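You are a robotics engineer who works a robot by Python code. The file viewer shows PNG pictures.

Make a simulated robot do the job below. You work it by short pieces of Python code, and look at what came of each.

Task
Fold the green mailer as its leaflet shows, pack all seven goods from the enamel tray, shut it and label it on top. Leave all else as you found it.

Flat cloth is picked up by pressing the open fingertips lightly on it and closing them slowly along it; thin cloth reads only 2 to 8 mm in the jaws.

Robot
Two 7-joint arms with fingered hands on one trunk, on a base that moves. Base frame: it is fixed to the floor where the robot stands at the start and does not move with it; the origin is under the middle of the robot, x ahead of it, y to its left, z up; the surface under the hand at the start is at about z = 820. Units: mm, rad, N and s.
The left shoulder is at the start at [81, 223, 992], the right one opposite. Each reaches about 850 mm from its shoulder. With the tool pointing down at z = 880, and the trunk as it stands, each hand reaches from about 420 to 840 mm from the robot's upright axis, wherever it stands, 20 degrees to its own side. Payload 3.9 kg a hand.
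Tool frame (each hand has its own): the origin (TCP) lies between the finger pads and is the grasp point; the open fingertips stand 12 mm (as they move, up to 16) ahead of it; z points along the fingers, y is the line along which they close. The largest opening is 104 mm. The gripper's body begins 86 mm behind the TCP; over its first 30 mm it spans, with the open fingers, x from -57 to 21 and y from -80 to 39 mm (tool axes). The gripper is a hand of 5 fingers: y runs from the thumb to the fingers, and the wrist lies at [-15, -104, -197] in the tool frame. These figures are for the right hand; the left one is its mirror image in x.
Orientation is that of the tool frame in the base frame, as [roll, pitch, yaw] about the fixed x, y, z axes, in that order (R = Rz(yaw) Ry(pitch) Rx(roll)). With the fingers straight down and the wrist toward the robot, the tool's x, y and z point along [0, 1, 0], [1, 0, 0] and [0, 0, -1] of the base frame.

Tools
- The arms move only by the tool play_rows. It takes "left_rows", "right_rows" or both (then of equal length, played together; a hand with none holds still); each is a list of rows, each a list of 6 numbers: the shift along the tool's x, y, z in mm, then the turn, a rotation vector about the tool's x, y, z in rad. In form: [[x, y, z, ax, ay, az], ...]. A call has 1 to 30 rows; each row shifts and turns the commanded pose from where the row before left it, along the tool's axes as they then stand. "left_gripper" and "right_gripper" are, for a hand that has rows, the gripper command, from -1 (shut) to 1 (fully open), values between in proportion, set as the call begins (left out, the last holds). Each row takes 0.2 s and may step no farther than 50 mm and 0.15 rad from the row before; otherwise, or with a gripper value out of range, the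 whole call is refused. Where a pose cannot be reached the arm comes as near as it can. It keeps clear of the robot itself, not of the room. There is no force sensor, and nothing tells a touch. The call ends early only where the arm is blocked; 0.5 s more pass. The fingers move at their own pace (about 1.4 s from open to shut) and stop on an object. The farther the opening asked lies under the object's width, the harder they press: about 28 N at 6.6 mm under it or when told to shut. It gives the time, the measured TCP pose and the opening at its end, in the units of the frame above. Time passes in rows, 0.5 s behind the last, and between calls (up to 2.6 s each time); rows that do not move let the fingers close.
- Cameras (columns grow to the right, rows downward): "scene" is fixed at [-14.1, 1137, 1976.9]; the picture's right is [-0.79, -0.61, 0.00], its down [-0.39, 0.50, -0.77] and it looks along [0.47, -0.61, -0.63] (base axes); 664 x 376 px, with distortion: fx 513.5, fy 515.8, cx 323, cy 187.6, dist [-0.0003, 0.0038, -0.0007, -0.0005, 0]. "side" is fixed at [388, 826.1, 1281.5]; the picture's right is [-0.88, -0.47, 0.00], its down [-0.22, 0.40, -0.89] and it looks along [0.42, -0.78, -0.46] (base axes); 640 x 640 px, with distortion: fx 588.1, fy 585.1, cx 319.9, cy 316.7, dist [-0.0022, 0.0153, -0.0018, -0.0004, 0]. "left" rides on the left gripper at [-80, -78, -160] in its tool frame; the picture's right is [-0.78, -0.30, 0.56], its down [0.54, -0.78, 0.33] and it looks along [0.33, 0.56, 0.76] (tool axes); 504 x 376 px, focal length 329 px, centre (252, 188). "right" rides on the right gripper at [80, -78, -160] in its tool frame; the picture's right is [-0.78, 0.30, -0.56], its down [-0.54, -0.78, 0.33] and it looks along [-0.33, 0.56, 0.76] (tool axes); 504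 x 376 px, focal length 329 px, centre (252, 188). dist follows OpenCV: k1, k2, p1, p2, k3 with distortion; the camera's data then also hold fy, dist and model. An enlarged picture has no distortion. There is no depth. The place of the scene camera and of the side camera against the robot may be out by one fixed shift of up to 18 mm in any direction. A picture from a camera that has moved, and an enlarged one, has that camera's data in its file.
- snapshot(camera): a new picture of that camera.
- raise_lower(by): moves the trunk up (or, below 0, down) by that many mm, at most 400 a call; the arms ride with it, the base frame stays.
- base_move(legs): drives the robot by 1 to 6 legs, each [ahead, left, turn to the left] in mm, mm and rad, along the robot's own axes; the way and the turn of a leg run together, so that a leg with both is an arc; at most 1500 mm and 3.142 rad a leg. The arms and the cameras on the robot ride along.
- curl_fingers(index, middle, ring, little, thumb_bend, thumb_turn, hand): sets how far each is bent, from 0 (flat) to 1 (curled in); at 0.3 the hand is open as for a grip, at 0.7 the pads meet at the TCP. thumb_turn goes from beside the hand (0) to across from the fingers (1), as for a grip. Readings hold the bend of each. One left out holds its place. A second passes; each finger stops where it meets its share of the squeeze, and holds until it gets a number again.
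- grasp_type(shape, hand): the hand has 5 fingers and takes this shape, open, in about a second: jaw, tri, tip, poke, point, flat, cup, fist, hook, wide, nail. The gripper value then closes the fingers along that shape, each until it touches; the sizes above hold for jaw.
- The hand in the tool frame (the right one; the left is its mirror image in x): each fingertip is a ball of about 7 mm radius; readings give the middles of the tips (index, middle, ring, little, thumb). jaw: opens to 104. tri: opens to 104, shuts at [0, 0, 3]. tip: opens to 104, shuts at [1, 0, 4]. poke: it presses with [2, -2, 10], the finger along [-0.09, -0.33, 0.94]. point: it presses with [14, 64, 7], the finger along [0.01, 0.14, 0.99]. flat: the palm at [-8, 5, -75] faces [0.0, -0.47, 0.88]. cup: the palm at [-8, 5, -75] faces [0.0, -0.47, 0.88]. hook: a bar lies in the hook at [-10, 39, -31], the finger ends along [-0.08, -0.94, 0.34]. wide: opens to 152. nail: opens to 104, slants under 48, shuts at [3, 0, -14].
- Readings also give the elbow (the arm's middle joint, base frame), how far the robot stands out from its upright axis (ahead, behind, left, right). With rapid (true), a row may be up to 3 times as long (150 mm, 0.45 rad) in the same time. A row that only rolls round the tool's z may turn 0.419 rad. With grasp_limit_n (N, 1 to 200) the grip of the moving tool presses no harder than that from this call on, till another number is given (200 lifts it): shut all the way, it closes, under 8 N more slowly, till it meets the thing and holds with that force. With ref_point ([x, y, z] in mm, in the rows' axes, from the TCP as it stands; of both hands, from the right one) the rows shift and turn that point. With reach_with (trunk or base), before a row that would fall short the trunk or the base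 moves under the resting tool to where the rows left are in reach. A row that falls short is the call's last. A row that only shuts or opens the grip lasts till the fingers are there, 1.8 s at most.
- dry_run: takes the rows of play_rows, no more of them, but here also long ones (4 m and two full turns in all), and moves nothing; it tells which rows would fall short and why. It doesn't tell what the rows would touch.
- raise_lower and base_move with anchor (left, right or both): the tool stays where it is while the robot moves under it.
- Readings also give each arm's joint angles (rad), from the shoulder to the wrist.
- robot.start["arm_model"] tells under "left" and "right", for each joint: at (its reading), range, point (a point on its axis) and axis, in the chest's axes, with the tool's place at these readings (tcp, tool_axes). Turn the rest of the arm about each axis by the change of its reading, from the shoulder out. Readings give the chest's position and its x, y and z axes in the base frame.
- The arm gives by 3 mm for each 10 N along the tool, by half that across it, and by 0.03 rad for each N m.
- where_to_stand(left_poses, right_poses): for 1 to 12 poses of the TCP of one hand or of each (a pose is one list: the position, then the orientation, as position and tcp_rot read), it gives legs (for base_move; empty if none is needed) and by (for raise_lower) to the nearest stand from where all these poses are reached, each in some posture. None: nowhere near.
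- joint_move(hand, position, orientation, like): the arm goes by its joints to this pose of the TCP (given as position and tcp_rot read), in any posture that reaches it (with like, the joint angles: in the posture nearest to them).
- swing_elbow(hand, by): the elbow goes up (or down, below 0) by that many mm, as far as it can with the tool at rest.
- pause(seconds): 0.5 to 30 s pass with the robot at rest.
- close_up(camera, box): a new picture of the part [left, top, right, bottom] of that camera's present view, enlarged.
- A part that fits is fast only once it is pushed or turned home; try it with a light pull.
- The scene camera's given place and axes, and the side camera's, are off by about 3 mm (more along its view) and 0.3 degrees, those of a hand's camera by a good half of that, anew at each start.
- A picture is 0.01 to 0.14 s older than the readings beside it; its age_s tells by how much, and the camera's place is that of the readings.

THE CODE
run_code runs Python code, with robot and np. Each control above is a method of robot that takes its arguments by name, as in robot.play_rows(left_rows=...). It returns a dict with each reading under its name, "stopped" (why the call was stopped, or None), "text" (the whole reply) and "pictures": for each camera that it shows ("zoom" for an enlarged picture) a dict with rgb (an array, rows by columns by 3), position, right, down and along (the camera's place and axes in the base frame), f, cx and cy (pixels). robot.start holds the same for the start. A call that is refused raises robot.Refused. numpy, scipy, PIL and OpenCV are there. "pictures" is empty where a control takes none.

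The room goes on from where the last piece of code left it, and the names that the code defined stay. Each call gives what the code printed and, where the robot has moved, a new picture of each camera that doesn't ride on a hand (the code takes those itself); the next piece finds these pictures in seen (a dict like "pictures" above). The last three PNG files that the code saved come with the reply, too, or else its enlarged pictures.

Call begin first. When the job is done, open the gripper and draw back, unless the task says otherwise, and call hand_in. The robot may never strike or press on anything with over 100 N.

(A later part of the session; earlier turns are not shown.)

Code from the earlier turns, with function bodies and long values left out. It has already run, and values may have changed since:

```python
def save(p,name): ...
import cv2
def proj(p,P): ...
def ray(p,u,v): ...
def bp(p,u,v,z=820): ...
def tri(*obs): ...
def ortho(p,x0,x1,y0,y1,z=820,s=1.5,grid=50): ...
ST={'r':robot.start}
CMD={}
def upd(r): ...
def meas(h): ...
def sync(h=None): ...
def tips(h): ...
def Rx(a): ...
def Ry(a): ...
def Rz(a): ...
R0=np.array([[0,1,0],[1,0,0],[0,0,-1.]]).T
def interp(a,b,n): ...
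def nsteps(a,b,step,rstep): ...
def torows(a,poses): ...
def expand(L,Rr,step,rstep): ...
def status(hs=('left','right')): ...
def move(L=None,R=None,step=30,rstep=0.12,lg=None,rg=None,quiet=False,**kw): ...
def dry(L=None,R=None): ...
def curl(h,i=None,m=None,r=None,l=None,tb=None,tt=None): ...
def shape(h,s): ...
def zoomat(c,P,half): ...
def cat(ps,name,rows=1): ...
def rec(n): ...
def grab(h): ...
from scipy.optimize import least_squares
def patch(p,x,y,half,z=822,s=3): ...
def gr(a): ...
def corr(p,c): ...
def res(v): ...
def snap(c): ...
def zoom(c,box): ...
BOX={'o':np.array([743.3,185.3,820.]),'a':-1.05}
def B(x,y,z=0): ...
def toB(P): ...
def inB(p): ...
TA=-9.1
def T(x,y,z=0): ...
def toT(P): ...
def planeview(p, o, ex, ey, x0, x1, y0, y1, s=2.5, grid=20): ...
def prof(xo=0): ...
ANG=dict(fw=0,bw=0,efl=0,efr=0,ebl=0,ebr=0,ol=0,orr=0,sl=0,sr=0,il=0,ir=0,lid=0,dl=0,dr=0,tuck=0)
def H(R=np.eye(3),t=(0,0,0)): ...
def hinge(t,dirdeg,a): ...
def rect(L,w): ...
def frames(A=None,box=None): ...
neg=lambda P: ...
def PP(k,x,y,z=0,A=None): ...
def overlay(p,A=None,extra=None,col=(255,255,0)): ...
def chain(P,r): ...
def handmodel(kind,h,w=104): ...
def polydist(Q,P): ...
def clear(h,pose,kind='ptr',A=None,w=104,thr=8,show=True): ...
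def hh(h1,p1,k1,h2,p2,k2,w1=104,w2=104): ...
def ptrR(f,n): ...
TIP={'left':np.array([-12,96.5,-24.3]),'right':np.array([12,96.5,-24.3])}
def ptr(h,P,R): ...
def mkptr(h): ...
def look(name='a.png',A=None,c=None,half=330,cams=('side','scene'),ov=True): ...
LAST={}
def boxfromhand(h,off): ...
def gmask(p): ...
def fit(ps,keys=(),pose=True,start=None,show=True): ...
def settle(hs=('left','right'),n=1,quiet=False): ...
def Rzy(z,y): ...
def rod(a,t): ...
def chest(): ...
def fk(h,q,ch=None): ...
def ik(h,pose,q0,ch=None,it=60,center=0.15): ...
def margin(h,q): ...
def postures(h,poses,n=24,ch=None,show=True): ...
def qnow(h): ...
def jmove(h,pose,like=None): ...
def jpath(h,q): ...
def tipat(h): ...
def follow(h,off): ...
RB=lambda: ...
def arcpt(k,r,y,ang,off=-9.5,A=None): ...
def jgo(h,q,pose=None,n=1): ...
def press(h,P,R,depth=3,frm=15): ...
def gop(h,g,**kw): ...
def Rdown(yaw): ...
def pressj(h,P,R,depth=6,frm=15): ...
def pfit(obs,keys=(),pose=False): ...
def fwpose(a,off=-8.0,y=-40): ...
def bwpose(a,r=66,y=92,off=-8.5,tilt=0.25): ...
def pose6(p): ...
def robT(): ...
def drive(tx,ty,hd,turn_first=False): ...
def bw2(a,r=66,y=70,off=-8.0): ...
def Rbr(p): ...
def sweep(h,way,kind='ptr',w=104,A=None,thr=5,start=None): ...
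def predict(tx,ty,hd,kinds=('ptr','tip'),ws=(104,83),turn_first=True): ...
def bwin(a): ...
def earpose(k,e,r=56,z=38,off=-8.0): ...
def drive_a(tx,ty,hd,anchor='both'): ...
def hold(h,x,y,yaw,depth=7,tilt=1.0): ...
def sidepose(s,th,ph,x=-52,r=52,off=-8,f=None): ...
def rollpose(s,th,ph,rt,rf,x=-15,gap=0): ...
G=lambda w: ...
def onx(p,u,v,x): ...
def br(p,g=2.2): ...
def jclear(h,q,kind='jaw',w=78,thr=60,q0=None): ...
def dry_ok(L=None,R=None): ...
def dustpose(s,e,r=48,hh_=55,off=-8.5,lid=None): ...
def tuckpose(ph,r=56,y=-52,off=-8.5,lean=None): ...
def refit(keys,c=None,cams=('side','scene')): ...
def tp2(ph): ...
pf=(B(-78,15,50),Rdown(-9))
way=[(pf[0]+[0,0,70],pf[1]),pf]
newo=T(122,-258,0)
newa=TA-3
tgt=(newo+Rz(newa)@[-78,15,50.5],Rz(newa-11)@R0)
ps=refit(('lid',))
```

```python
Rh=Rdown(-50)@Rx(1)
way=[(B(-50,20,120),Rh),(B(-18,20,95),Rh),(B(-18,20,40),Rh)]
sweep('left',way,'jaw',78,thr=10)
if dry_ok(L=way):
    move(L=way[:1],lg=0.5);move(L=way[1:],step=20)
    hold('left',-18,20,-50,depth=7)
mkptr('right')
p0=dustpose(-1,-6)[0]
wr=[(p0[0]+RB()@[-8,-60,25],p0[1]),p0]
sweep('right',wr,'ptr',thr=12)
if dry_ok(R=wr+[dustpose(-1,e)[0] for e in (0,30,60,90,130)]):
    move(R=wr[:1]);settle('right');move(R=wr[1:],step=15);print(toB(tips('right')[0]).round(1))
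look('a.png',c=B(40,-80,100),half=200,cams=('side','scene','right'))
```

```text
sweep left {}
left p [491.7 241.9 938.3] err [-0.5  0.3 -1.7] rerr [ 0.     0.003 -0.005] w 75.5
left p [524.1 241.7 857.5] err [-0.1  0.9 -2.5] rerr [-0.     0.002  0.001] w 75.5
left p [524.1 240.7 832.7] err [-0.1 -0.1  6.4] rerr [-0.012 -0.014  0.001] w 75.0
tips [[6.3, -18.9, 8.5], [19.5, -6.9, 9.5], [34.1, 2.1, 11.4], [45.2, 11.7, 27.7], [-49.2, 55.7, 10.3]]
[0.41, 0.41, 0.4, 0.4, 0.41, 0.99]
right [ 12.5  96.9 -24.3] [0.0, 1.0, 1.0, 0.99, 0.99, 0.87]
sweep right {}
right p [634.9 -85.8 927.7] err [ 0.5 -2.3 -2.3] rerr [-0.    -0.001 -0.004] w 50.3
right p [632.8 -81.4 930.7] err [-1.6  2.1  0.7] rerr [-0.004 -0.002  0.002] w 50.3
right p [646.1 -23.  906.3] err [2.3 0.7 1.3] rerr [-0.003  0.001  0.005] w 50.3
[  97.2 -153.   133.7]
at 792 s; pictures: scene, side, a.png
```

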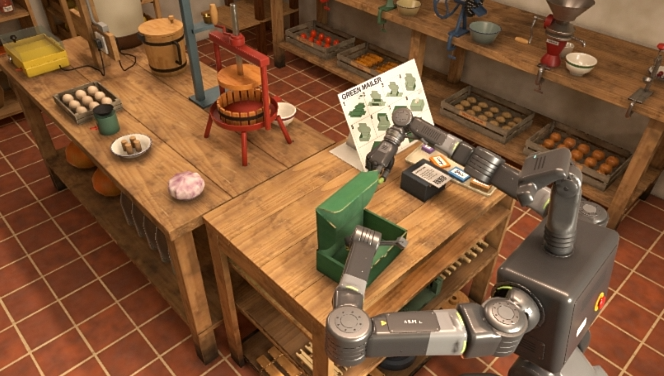

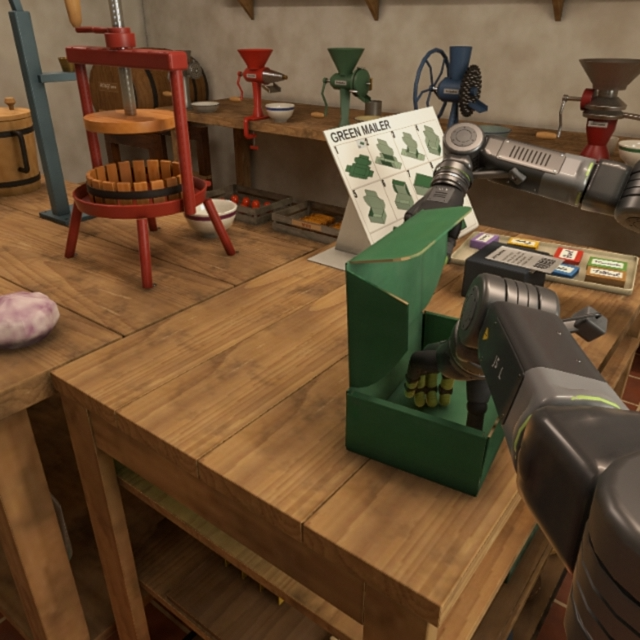

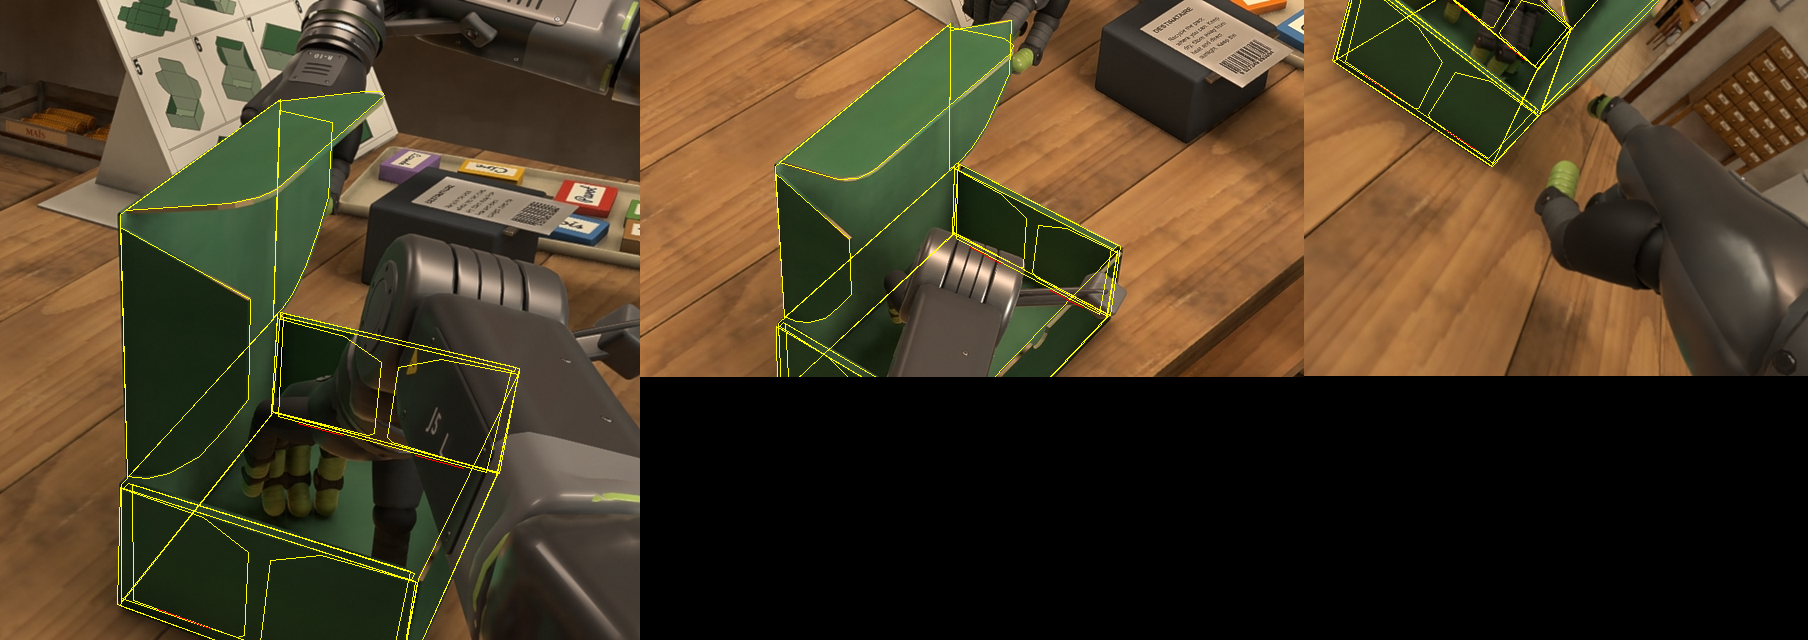

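```python
st=[(5,0),(15,3),(30,6),(45,8),(60,8),(75,6),(90,4),(105,1),(115,-1),(124,-3)]
move(R=[dustpose(-1,e,lid=l)[0] for e,l in st],step=10)
print(toB(tips('right')[0]).round(1),toB(CMD['right'][0]+CMD['right'][1]@TIP['right']).round(1))
look('a.png',A=dict(dr=122,lid=-3),c=B(40,-80,130),half=170,cams=('side','scene','right'))
p,Rr=CMD['right']
move(R=[(p+RB()@[-22,-40,0],Rr),(p+RB()@[-40,-120,20],Rr)],step=15)
ANG.update(dr=82,lid=-2)
look('b.png',c=B(40,-80,130),half=150,cams=('side','scene','right'))
```

```text
right p [532.7  57.3 906.7] err [-1.3 -0.6  1. ] rerr [ 0.002 -0.003  0.002] w 57.4
[ 44.8 -90.7 147.7] [ 38.9 -87.2 136.8]
right p [491.3 -60.2 926.6] err [0.1 0.9 0.9] rerr [-0.003 -0.003  0.001] w 50.6
at 801 s; pictures: scene, side, a.png, b.png
```

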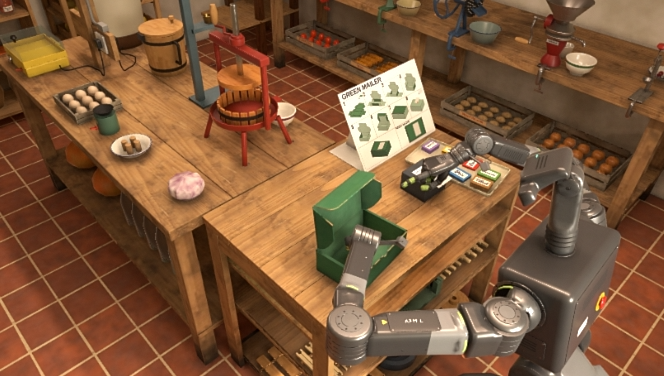

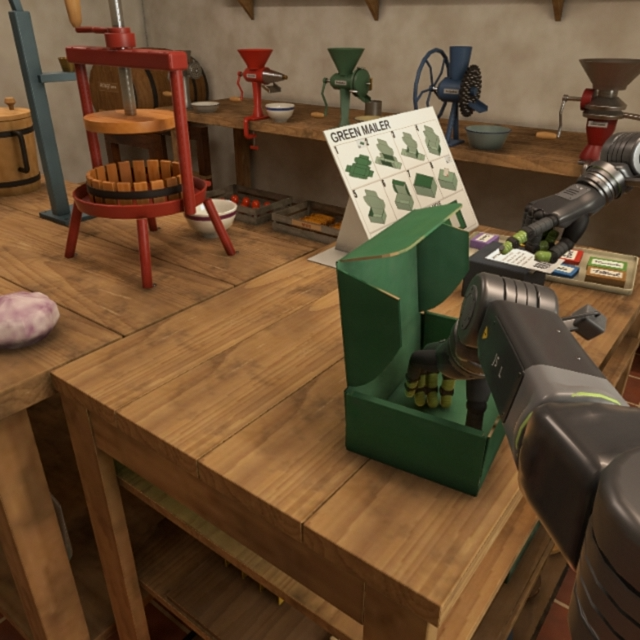

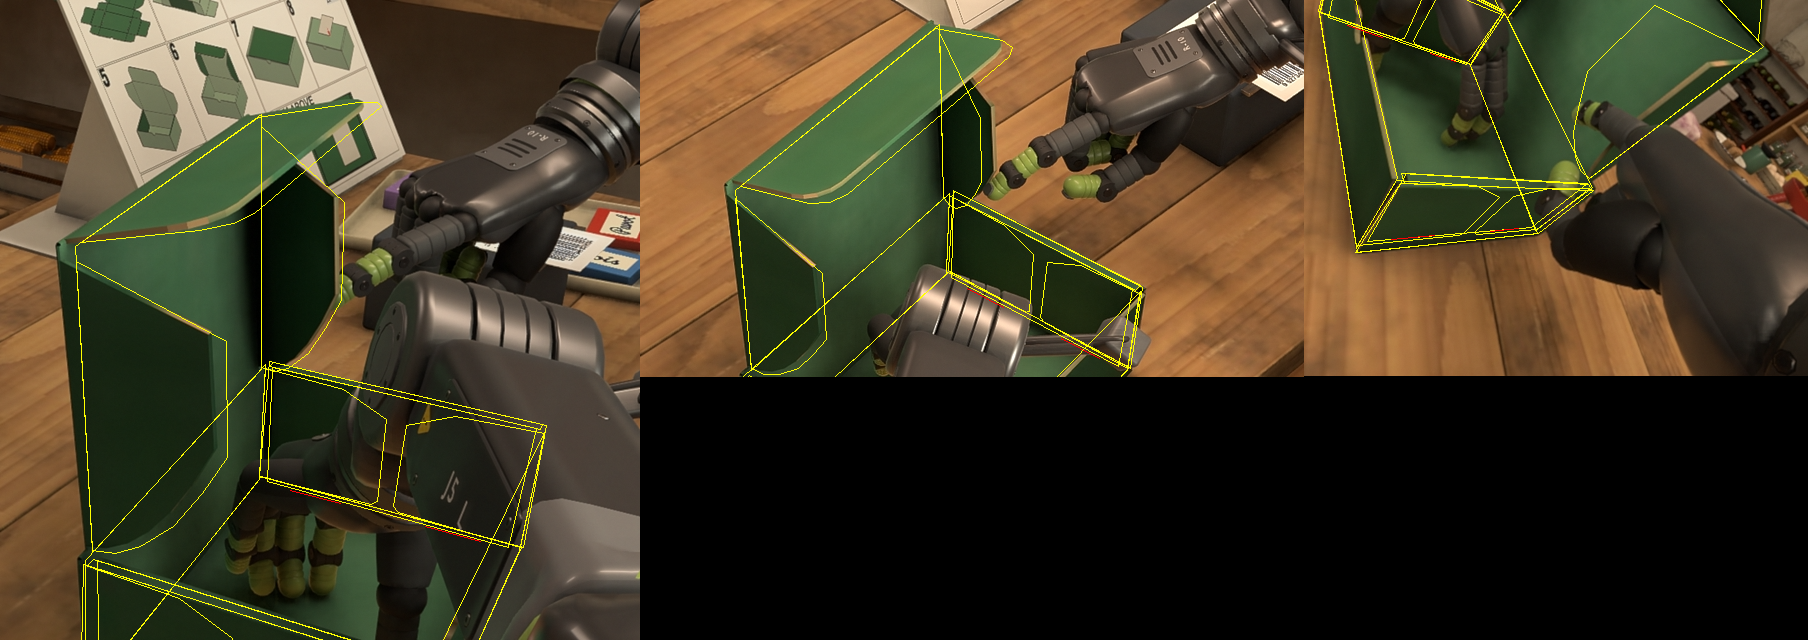

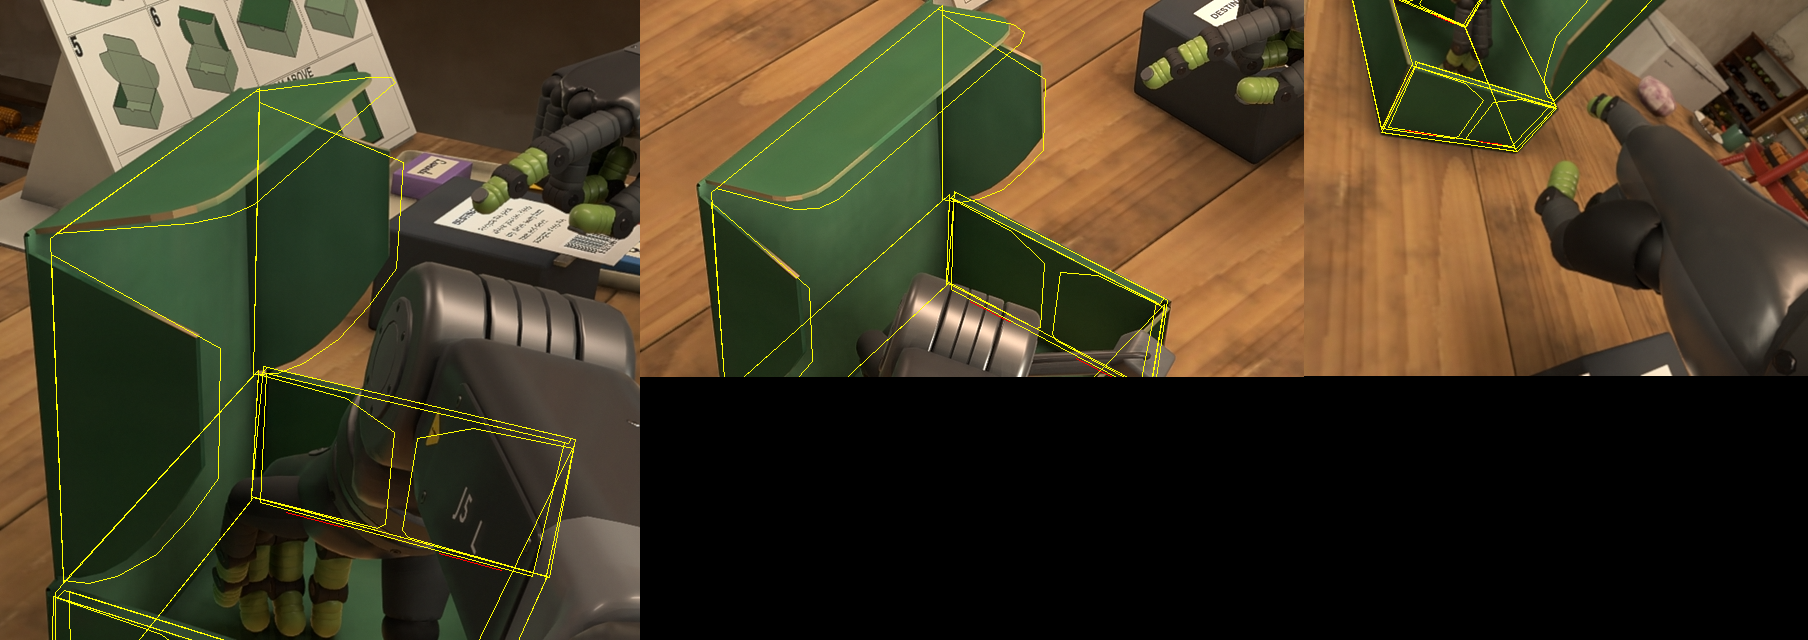

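```python
sd,sc=LAST['side'],LAST['scene']
pfit([(sd,'dr',(68,118),(389,156)),(sc,'dr',(68,118),(1040-640,66)),(sd,'lid',(149.5,107),(28,235)),(sc,'lid',(149.5,107),(700-640,183)),(sd,'dl',(68,-118),(198,337)),(sc,'dl',(68,-118),(797-640,276)),
 (sd,'orr',(78,-78),(577,438)),(sc,'orr',(78,-78),(1169-640,303)),(sd,'ol',(78,-78),(50,590))],keys=('dr','dl','lid'),pose=True)
cat([overlay(sd),overlay(sc)],'a.png')
```

```text
box [542.9 219.2 820. ] -2.0 T [ 123.5 -244.9    0. ] {'dr': 80.8, 'dl': 86.8, 'lid': -5.0} res [ 2.8 -3.8 -0.9  2.9  0.7 -2.  -0.8  0.9 -0.6 -1.9 -0.4  0.8 -0.8  1.4 -1.3 -3.   0.3  1.8]
at 801 s; pictures: a.png
```

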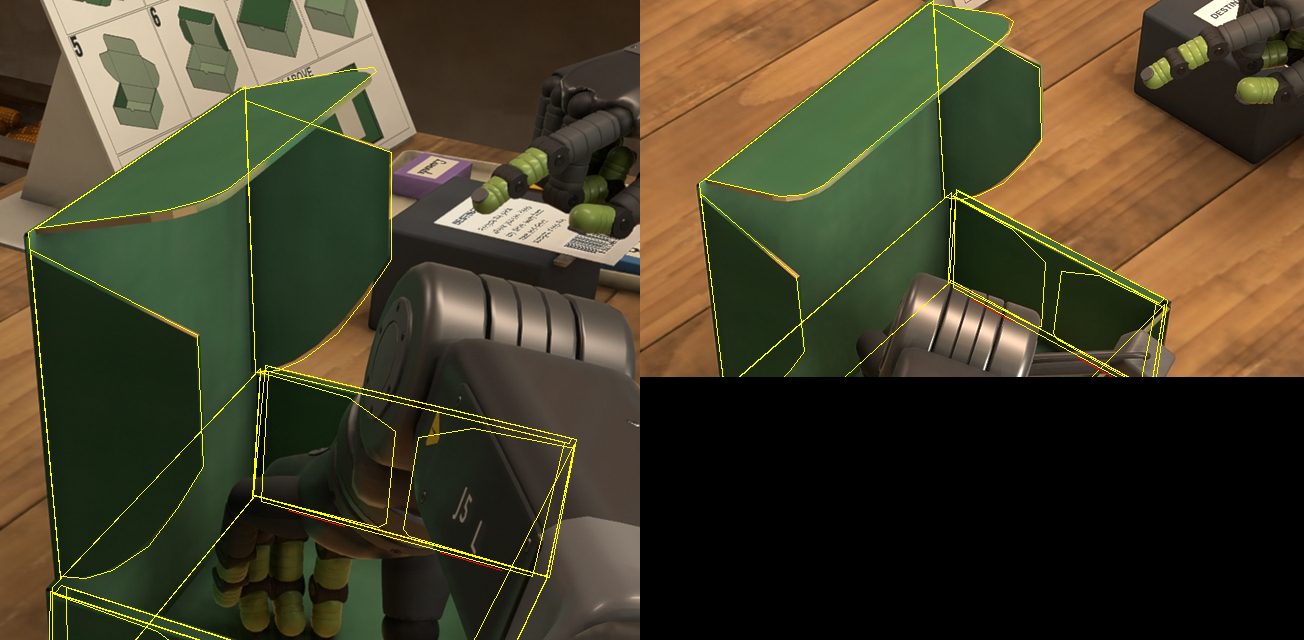

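```python
st=[(70,-5),(90,-3),(105,-3),(115,-3),(124,-4),(131,-5)]
W=[dustpose(-1,e,lid=l)[0] for e,l in st]
move(R=W[:1],step=20);move(R=W[1:],step=10)
print(toB(tips('right')[0]).round(1),toB(CMD['right'][0]+CMD['right'][1]@TIP['right']).round(1))
p,Rr=CMD['right']
move(R=[(p+RB()@[-25,-45,0],Rr),(p+RB()@[-50,-130,40],Rr)],step=15)
ANG.update(dr=87)
look('b.png',c=B(40,-80,130),half=150,cams=('side','scene','right'))
```

```text
right p [560.3   2.6 910.7] err [0.5 1.7 1.4] rerr [0.001 0.002 0.001] w 50.6
right p [533.6  65.4 906.8] err [-2.4  1.8  0.4] rerr [ 0.004 -0.002  0.003] w 53.5
[ 42.4 -81.8 142.4] [ 43.7 -81.9 137.9]
right p [481.2 -63.  946.4] err [-0.3  1.5  0. ] rerr [0.001 0.001 0.002] w 50.1
at 809 s; pictures: scene, side, b.png
```

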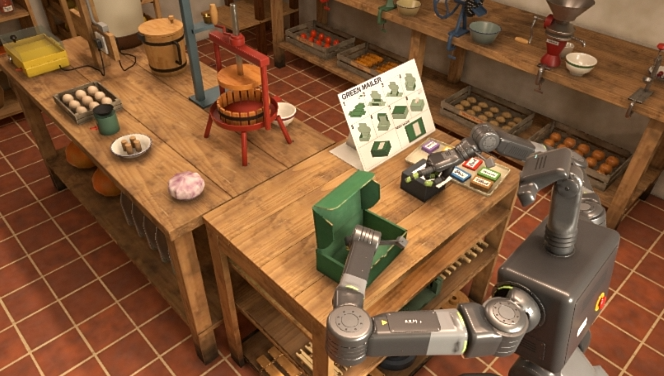

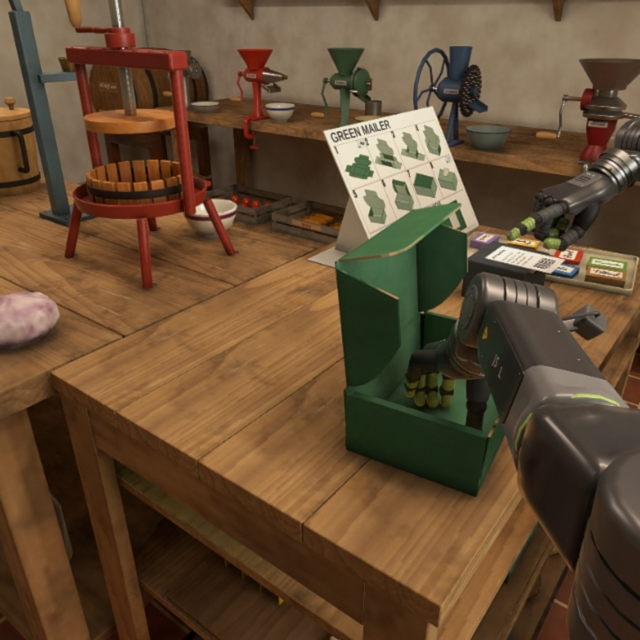

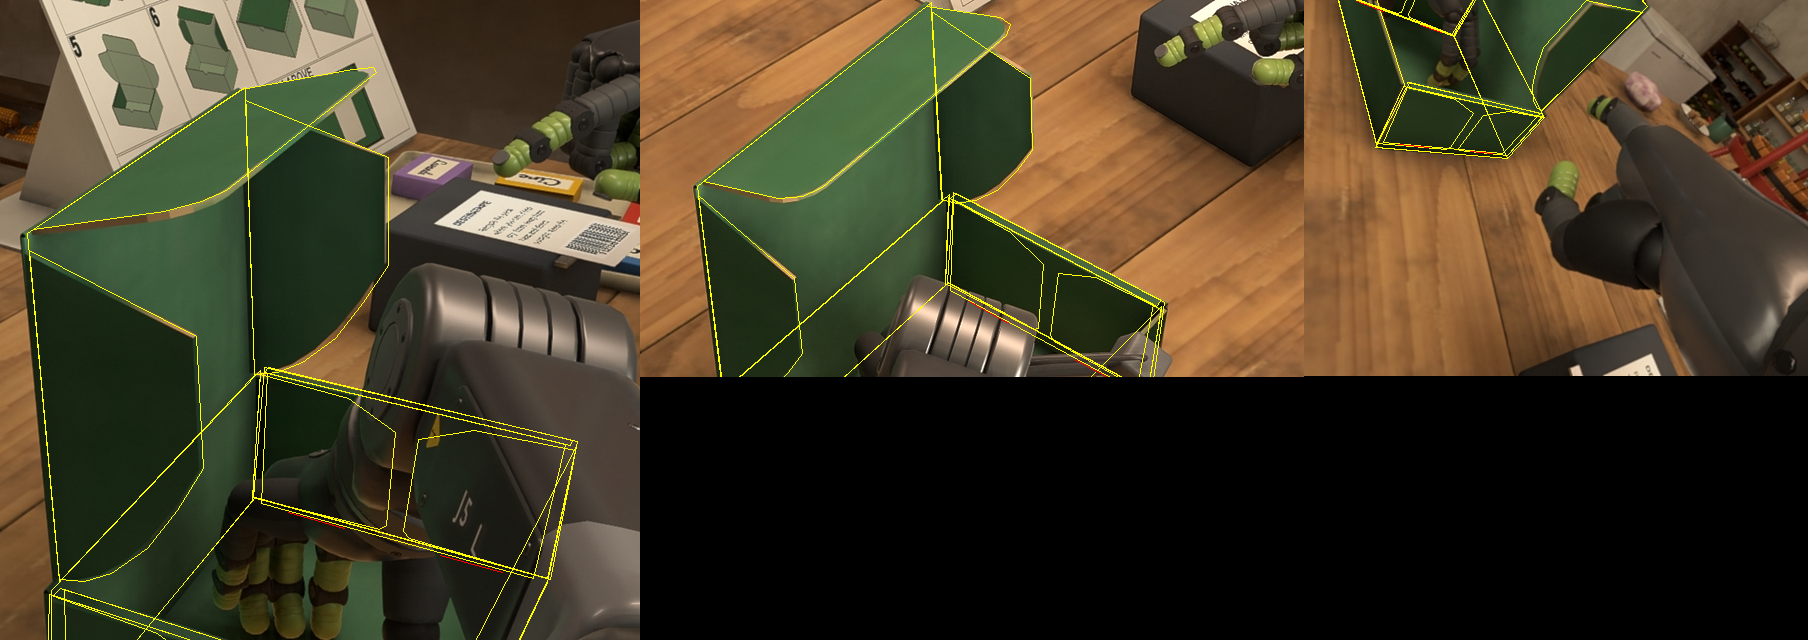

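```python
p,Rl=CMD['left']
wl=[(p+[0,0,85],Rl),(B(-70,30,130),Rl),(T(-130,130,130),Rz(TA+10)@R0)]
sweep('left',wl,'jaw',78,thr=10)
if dry_ok(L=wl): move(L=wl[:1],step=20);move(L=wl[1:])
wr=[(T(-60,-520,230),Rz(TA)@R0)]
sweep('right',wr,'ptr',thr=20)
if dry_ok(R=wr): move(R=wr)
shape('right','jaw');gop('right',1)
ZC=zoom('scene',[405,128,520,202]);ZS=zoom('side',[440,170,640,370])
ZS1=zoom('side',[450,200,556,306]);ZS2=zoom('side',[534,215,640,321])
save(ZC,'a.png');cat([ZS1,ZS2],'b.png')
```

```text
sweep left {('fist', 'base'): (3, 0), ('index', 'base'): (4, 0), ('fist', 'table'): (5, 0), ('index', 'table'): (6, 0), ('thumb', 'base'): (6, 0), ('thumb', 'table'): (8, 0)}
left p [524.1 242.7 912.2] err [-0.1  1.9  0.9] rerr [-0.     0.002 -0.001] w 80.1
left p [351.6 631.5 949. ] err [-0.3  2.  -1. ] rerr [-0.     0.002 -0.002] w 80.1
sweep right {}
right p [ 317.4  -23.9 1048.7] err [-0.8 -0.5 -1.3] rerr [-0.001 -0.006 -0.003] w 50.1
at 819 s; pictures: scene, side, a.png, b.png
```

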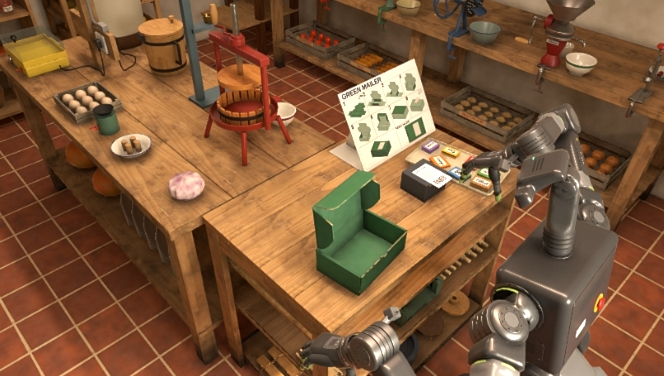

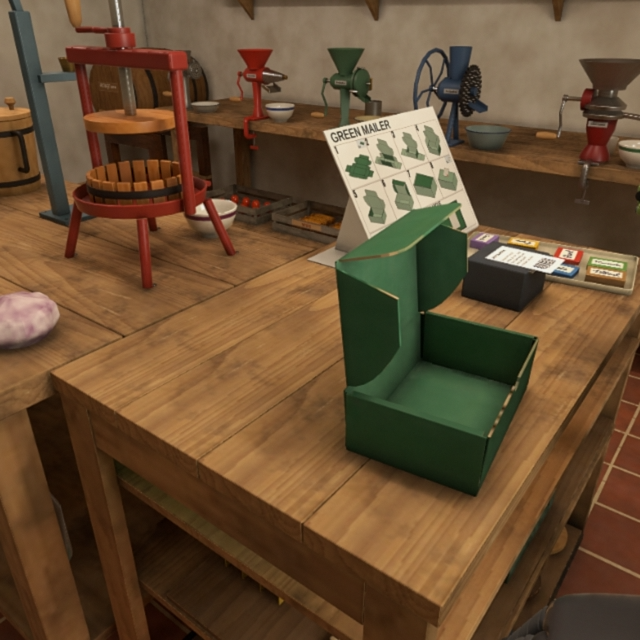

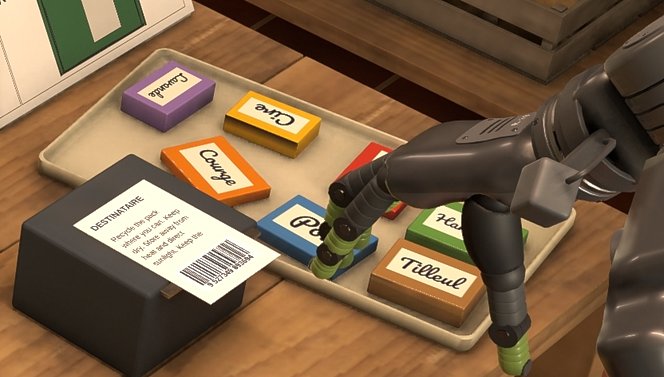

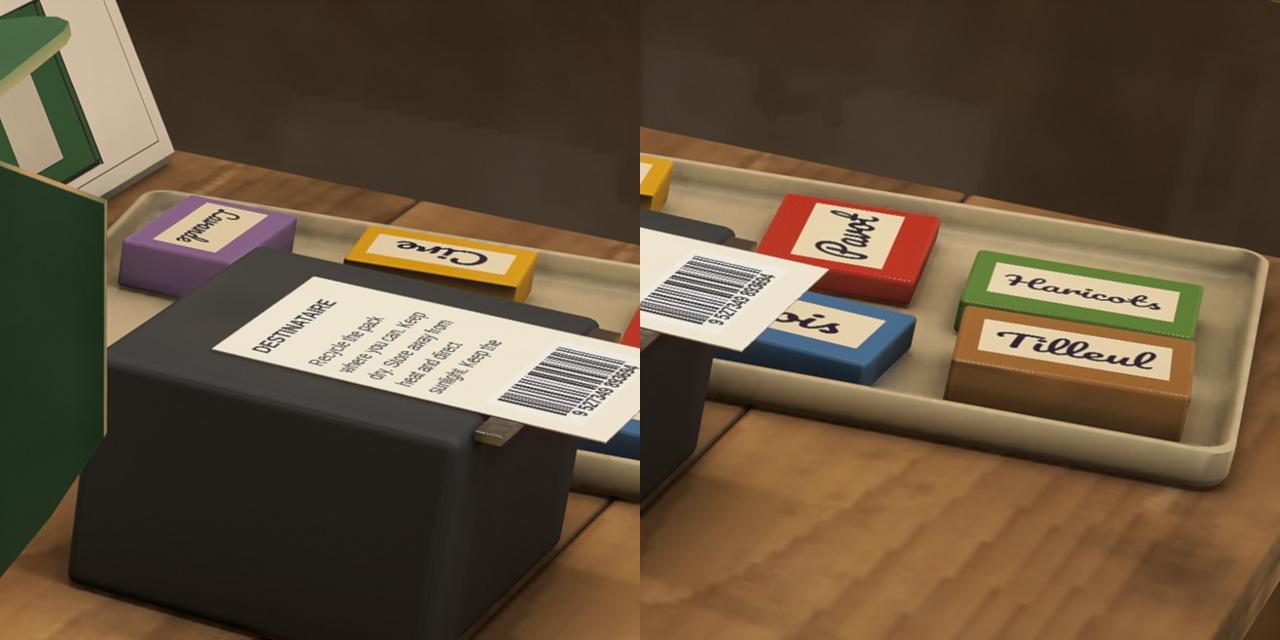

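```python
Rv=Rz(TA)@R0
V=[(T(130,-950,150),Rv),(T(10,-950,150),Rv)]
pv=[]
sweep('right',[(T(0,-760,200),Rv)]+V,'jaw',104,thr=25)
if dry_ok(R=[(T(0,-760,200),Rv)]+V):
    move(R=[(T(0,-760,200),Rv)],quiet=True)
    for v in V:
        move(R=[v]);pv.append(snap('right'))
    ZC=zoom('scene',[405,128,520,202])
    cat(pv,'a.png');save(ZC,'b.png')
```

```text
sweep right {}
right p [ 438.5 -476.3  968.5] err [ 0.7  1.7 -1.5] rerr [ 0.001 -0.002  0.004] w 101.3
right p [ 321.8 -458.8  971.3] err [2.5 0.2 1.3] rerr [ 0.    -0.004 -0.002] w 101.3
at 825 s; pictures: scene, side, a.png, b.png
```

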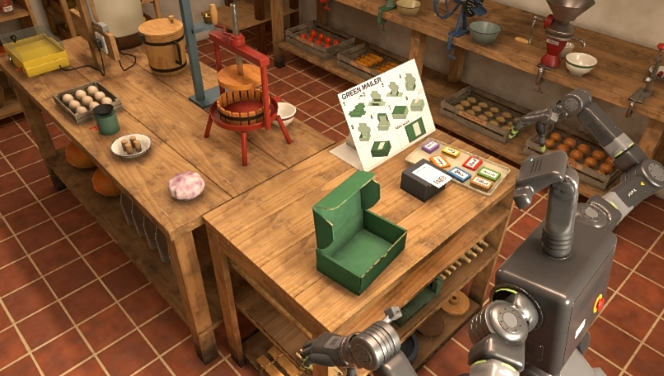

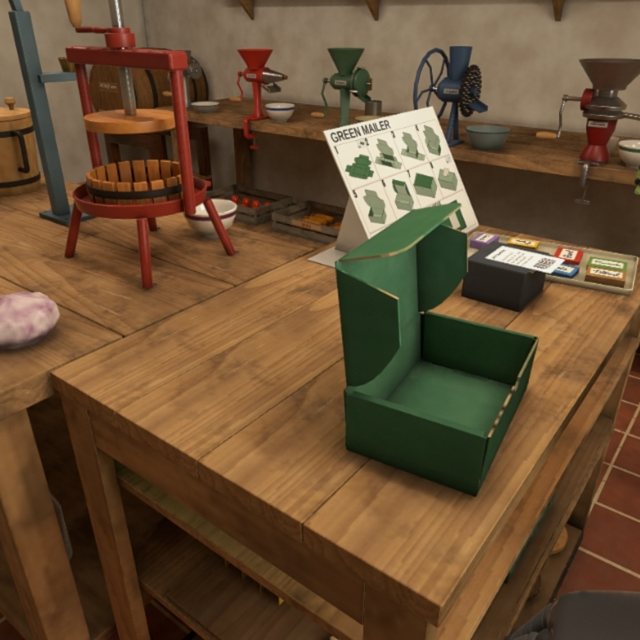

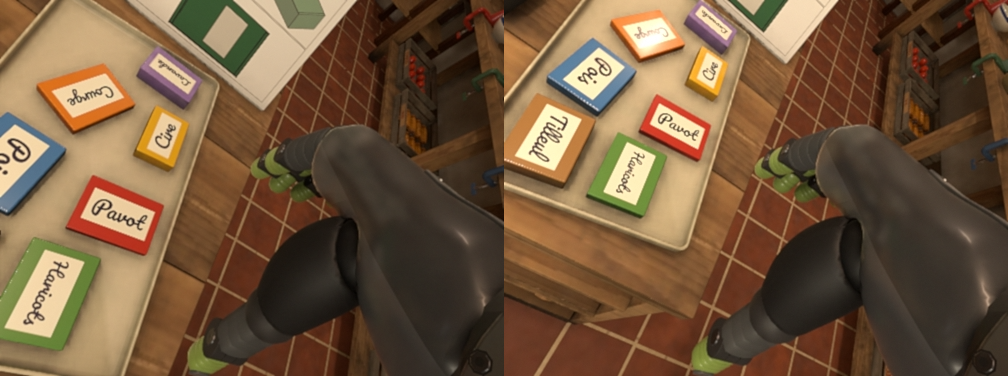

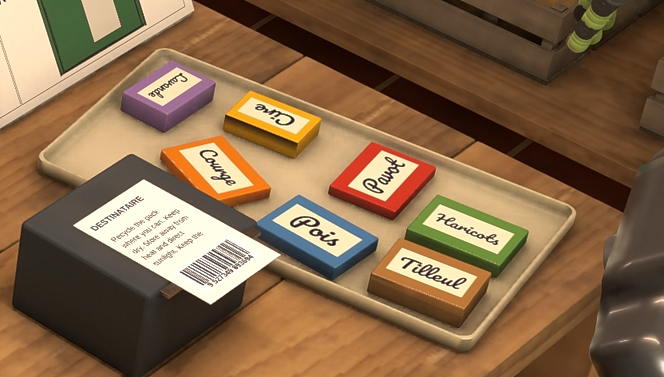

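```python
OB={'Lavande':[(ZC,[(171,60),(215,82),(166,114),(123,93)]),(pv[0],[(158,47),(200,79),(182,96),(139,63)]),(pv[1],[(231,32),(217,45),(182,13)])],
'Cire':[(ZC,[(249,91),(321,120),(297,144),(225,114)]),(pv[0],[(156,107),(186,121),(163,159),(135,148)]),(pv[1],[(198,47),(223,60),(208,91),(184,78)])],
'Courge':[(ZC,[(162,150),(221,136),(271,187)]),(pv[0],[(38,85),(104,64),(134,101),(70,126)]),(pv[1],[(108,22),(153,10),(180,43),(134,57)])],
'Pavot':[(ZC,[(372,142),(436,168),(395,209),(330,185)]),(pv[0],[(93,176),(163,205),(143,254),(68,222)]),(pv[1],[(153,96),(207,121),(194,153),(137,127)])],
'Pois':[(ZC,[(297,195),(378,236),(335,266),(257,223)]),(pv[1],[(89,39),(131,70),(88,104),(44,72)])],
'Haricots':[(ZC,[(440,195),(528,230),(498,265),(407,228)]),(pv[0],[(35,237),(100,259),(63,350)]),(pv[1],[(114,133),(162,155),(137,211),(85,189)])],
'Tilleul':[(ZC,[(399,238),(491,273),(464,308),(370,274)]),(pv[1],[(34,95),(90,116),(54,180)])]}
def gcorn(g,z=None):
    x,y,a,L,W,h=g
    return np.array([T(*(np.array([x,y,h if z is None else z])+Rz(a)@[sx*L/2,sy*W/2,0])) for sx,sy in((1,1),(1,-1),(-1,-1),(-1,1))])
def gfit(obs,g0=None):
    if g0 is None:
        p,pts=obs[1] if len(obs[1][1])==4 else obs[0]
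        Q=np.array([toT(bp(p,u,v,840)) for u,v in pts]);e1=Q[1]-Q[0];e2=Q[2]-Q[1]
        if np.linalg.norm(e2)>np.linalg.norm(e1):e1,e2=e2,e1
        g0=[*Q.mean(0)[:2],np.degrees(np.arctan2(e1[1],e1[0])),np.linalg.norm(e1),np.linalg.norm(e2),20]
    def rs(g):
        out=[]
        for p,pts in obs:
            u=proj(p,gcorn(g))
            for q in pts: out+=list(u[np.linalg.norm(u-q,axis=1).argmin()]-q)
        return np.array(out)
    s=least_squares(rs,g0);g=s.x.copy();g[2]=(g[2]+90)%180-90
    return g,np.sqrt((s.fun**2).mean())
GD={}
for k,o in OB.items():
    GD[k],e=gfit(o);print(k,GD[k].round(1),round(e,2))
def gover(p,gs=None):
    im=np.ascontiguousarray(p['rgb']).copy()
    for k,g in (gs or GD).items():
        cv2.polylines(im,[np.round(proj(p,gcorn(g))*16).astype(np.int32)],True,(0,255,255),1,cv2.LINE_AA,4)
        cv2.polylines(im,[np.round(proj(p,gcorn(g,1.5))*16).astype(np.int32)],True,(255,0,255),1,cv2.LINE_AA,4)
    return im
cat([gover(ZC),gover(pv[0]),gover(pv[1]),gover(ZS2)],'a.png',rows=2)
# tray rim corners
for u,v in [(160,50),(575,215),(470,342),(40,155)]: print(toT(bp(ZC,u,v,832)).round())
```

```text
Lavande [ 331.8 -854.4   88.4   57.8   40.3   19.4] 1.56
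Cire [ 256.7 -882.3    6.4   59.2   33.4   17.2] 1.84
Courge [ 251.4 -807.2  -22.6   68.8   47.7   10.6] 1.18
Pavot [ 163.3 -889.9  -82.1   66.1   49.5    9.6] 1.78
Pois [ 155.8 -794.7   -2.6   67.3   46.7   14.4] 1.79
Haricots [  84.  -876.3    7.7   67.1   50.4   11.9] 1.51
Tilleul [  70.1 -805.8   10.2   67.5   45.9   18.7] 1.43
[ 373. -899.   12.]
[  40. -946.   12.]
[  14. -769.   12.]
[ 348. -725.   12.]
at 825 s; pictures: a.png
```

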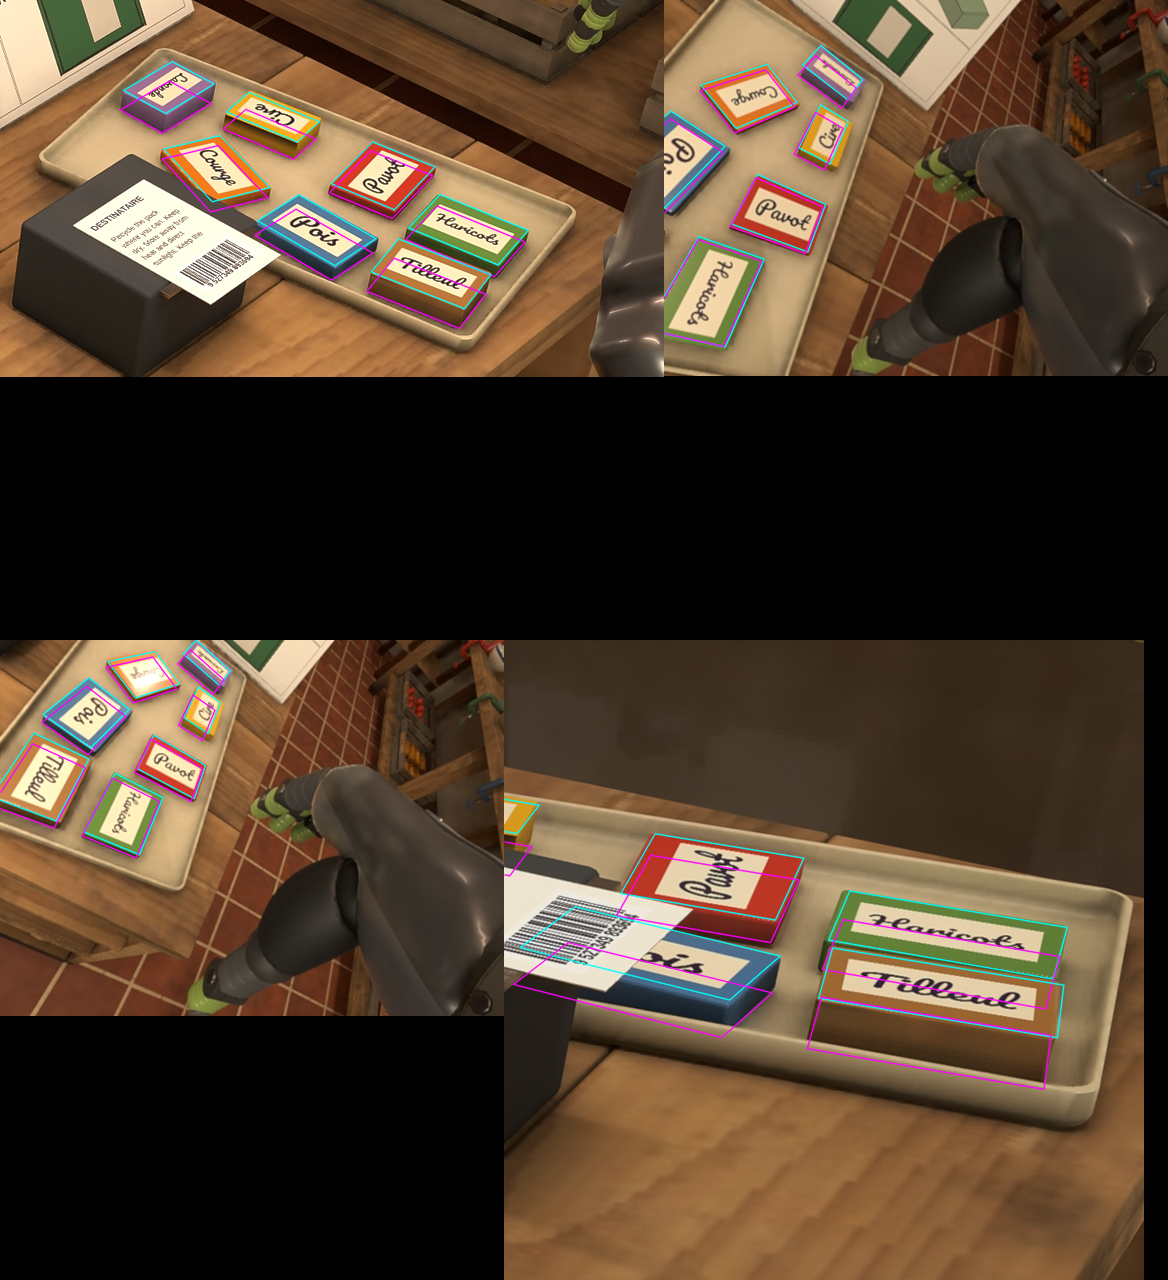

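```python
ps=refit(('lid',))
shape('right','tri');gop('right',1);upd(robot.pause(seconds=.5));gop('right',G(58));upd(robot.pause(seconds=.5))
print(np.array(ST['r']['right_fingertips']).round(1).tolist(),ST['r']['right_gripper_width'])
def gpose(k,long=False,z=14.0,dy=0):
    x,y,a,L,W,h=GD[k];yaw=a if long else a+90
    yaw=(yaw+45)%180-45
    R=Rz(TA+yaw)@R0
    return (T(x,y,z)+dy*R[:,1],R),(L if long else W),yaw
for k,lg in (('Haricots',0),('Tilleul',0),('Pois',0),('Pavot',0),('Courge',0),('Cire',1),('Lavande',0)):
    p,w,yaw=gpose(k,lg);q,e=ik('right',p,qnow('right'),it=100,center=.6);print(k,round(yaw),round(w),round(e,1),q.round(2),end=' ');clear('right',p,'jaw',None,w+10,thr=25)
for y in (38,-36):
    way=[(B(-50,y,135),Rdown(0)),(B(-8,y,108),Rdown(0)),(B(2,y,60),Rdown(0)),(B(2,y,14),Rdown(0))]
    sweep('right',way[1:],'jaw',60,thr=15,start=way[0])
    for p in way[::3]:
        q,e=ik('right',p,qnow('right'),it=100,center=.6);print(round(e,1),q.round(2))
```

```text
box [542.5 222.  820. ] -1.4 T [ 122.6 -242.3    0. ] {'lid': -5.7}
[[8.1, 35.3, 3.5], [-9.5, 35.6, 3.4], [-26.6, -7.9, -55.1], [-37.0, -9.0, -62.2], [0.1, -37.0, 3.0]] 57.6
Haricots 98 50 0.0 [ 1.6   1.2  -1.31  0.97  2.08 -1.82 -1.81]     right [(3, 'fist', 'table'), (3, 'index', 'table'), (4, 'thumb', 'table')]
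Tilleul 100 46 0.0 [ 1.5   1.26 -1.21  1.31  2.11 -1.7  -1.61]     right [(3, 'fist', 'table'), (3, 'index', 'table'), (4, 'thumb', 'table')]
Pois 87 47 0.0 [ 1.54  1.03 -1.15  0.98  1.99 -1.67 -1.49]     right [(3, 'fist', 'table'), (3, 'index', 'table'), (4, 'thumb', 'table')]
Pavot 8 49 0.0 [ 1.2   1.37 -0.89  1.44  1.5  -1.04 -0.08]     right [(3, 'fist', 'table'), (3, 'index', 'table'), (4, 'thumb', 'table')]
Courge 67 48 0.0 [ 1.68  0.63 -0.86  0.23  1.56 -1.64 -1.54]     right [(3, 'fist', 'table'), (3, 'index', 'table'), (4, 'thumb', 'table')]
Cire 6 59 0.0 [ 1.41  1.04 -0.93  1.02  1.36 -1.12 -0.19]     right [(3, 'fist', 'table'), (3, 'index', 'table'), (4, 'thumb', 'table')]
Lavande -2 40 0.0 [ 1.56  0.73 -0.92  0.62  1.15 -1.09 -0.15]     right [(-6, 'fist', 'leaflet'), (-5, 'index', 'leaflet'), (3, 'fist', 'table'), (3, 'index', 'table'), (4, 'thumb', 'table'), (13, 'palm', 'leaflet')]
sweep right {('fist', 'base'): (1, 2), ('index', 'base'): (1, 2), ('thumb', 'base'): (2, 2), ('fist', 'table'): (3, 2), ('index', 'table'): (3, 2), ('thumb', 'table'): (4, 2)}
0.0 [ 2.17 -0.09 -1.61  1.52  1.34 -1.49  1.55]
0.0 [ 1.8  -0.11 -1.62  1.4   0.98 -1.44  1.48]
sweep right {('fist', 'base'): (1, 2), ('index', 'base'): (1, 2), ('thumb', 'base'): (2, 2), ('fist', 'table'): (3, 2), ('index', 'table'): (3, 2), ('thumb', 'table'): (4, 2)}
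0.0 [ 2.17  0.13 -1.62  1.74  1.33 -1.48  1.54]
0.0 [ 1.81  0.11 -1.63  1.62  0.98 -1.43  1.48]
at 829 s; pictures: scene, side, 988_zoom.png, 989_zoom.png
```

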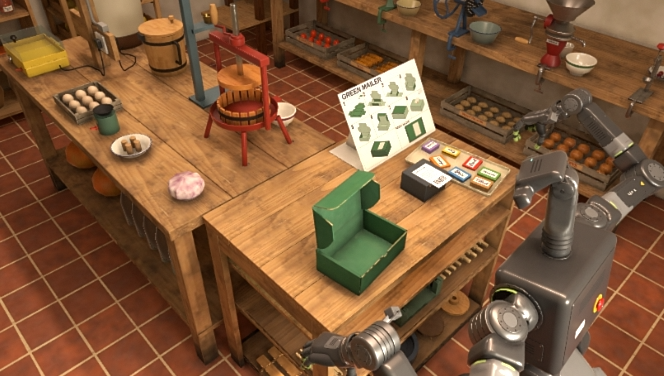

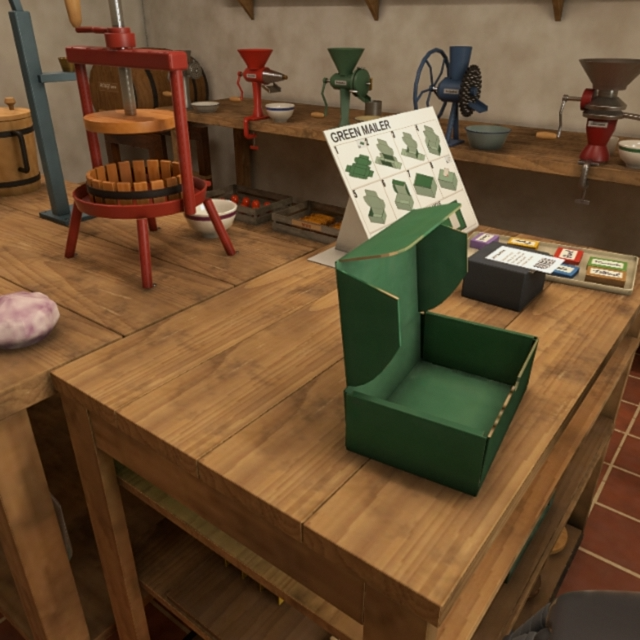

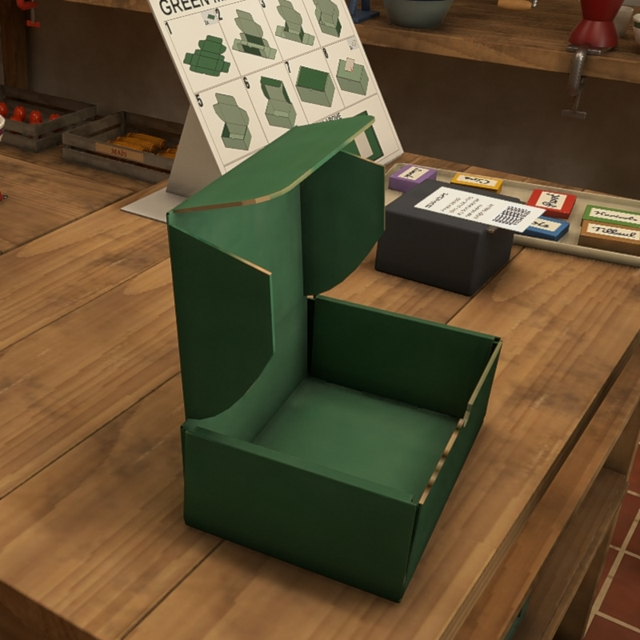

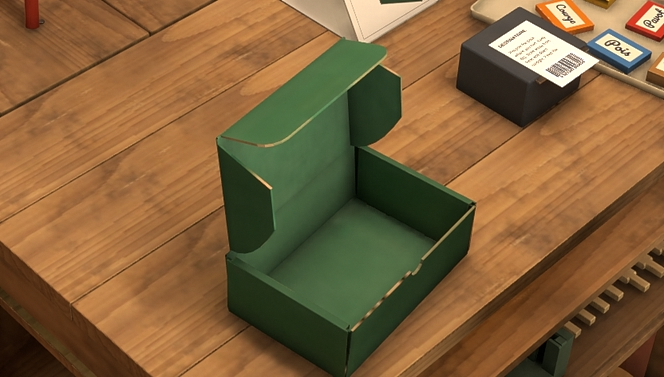

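```python
def above(k,long=False,z=14.0,dy=0,extra=10,via=True):
    p,w,yaw=gpose(k,long,z,dy)
    way=[(p[0]+[0,0,120],p[1]),(p[0]+[0,0,30],p[1])]
    if not dry_ok(R=way+[p]): return None
    sweep('right',way[:1],'jaw',w+extra,thr=15)
    move(R=way[:1],rg=G(w+extra),step=35,quiet=True);move(R=way[1:],step=20,quiet=True);settle('right')
    return p,w
def tipsin(k):
    x,y,a,L,W,h=GD[k];return ((toT(tips('right'))-[x,y,0])@Rz(a))[[0,1,4]].round(1).tolist()
p,w=above('Haricots')
print(tipsin('Haricots'))
cat([gover(snap('right')),gover(zoomat('scene',T(*GD['Haricots'][:2],20),90))],'a.png')
```

```text
sweep right {}
right p [ 404.5 -399.1  864.6] err [ 0.5 -1.1  0.6] rerr [ 0.002 -0.    -0.   ] w 59.3
[[-8.2, 36.2, 40.1], [9.5, 36.0, 40.4], [0.4, -38.6, 41.0]]
at 835 s; pictures: scene, side, a.png
```

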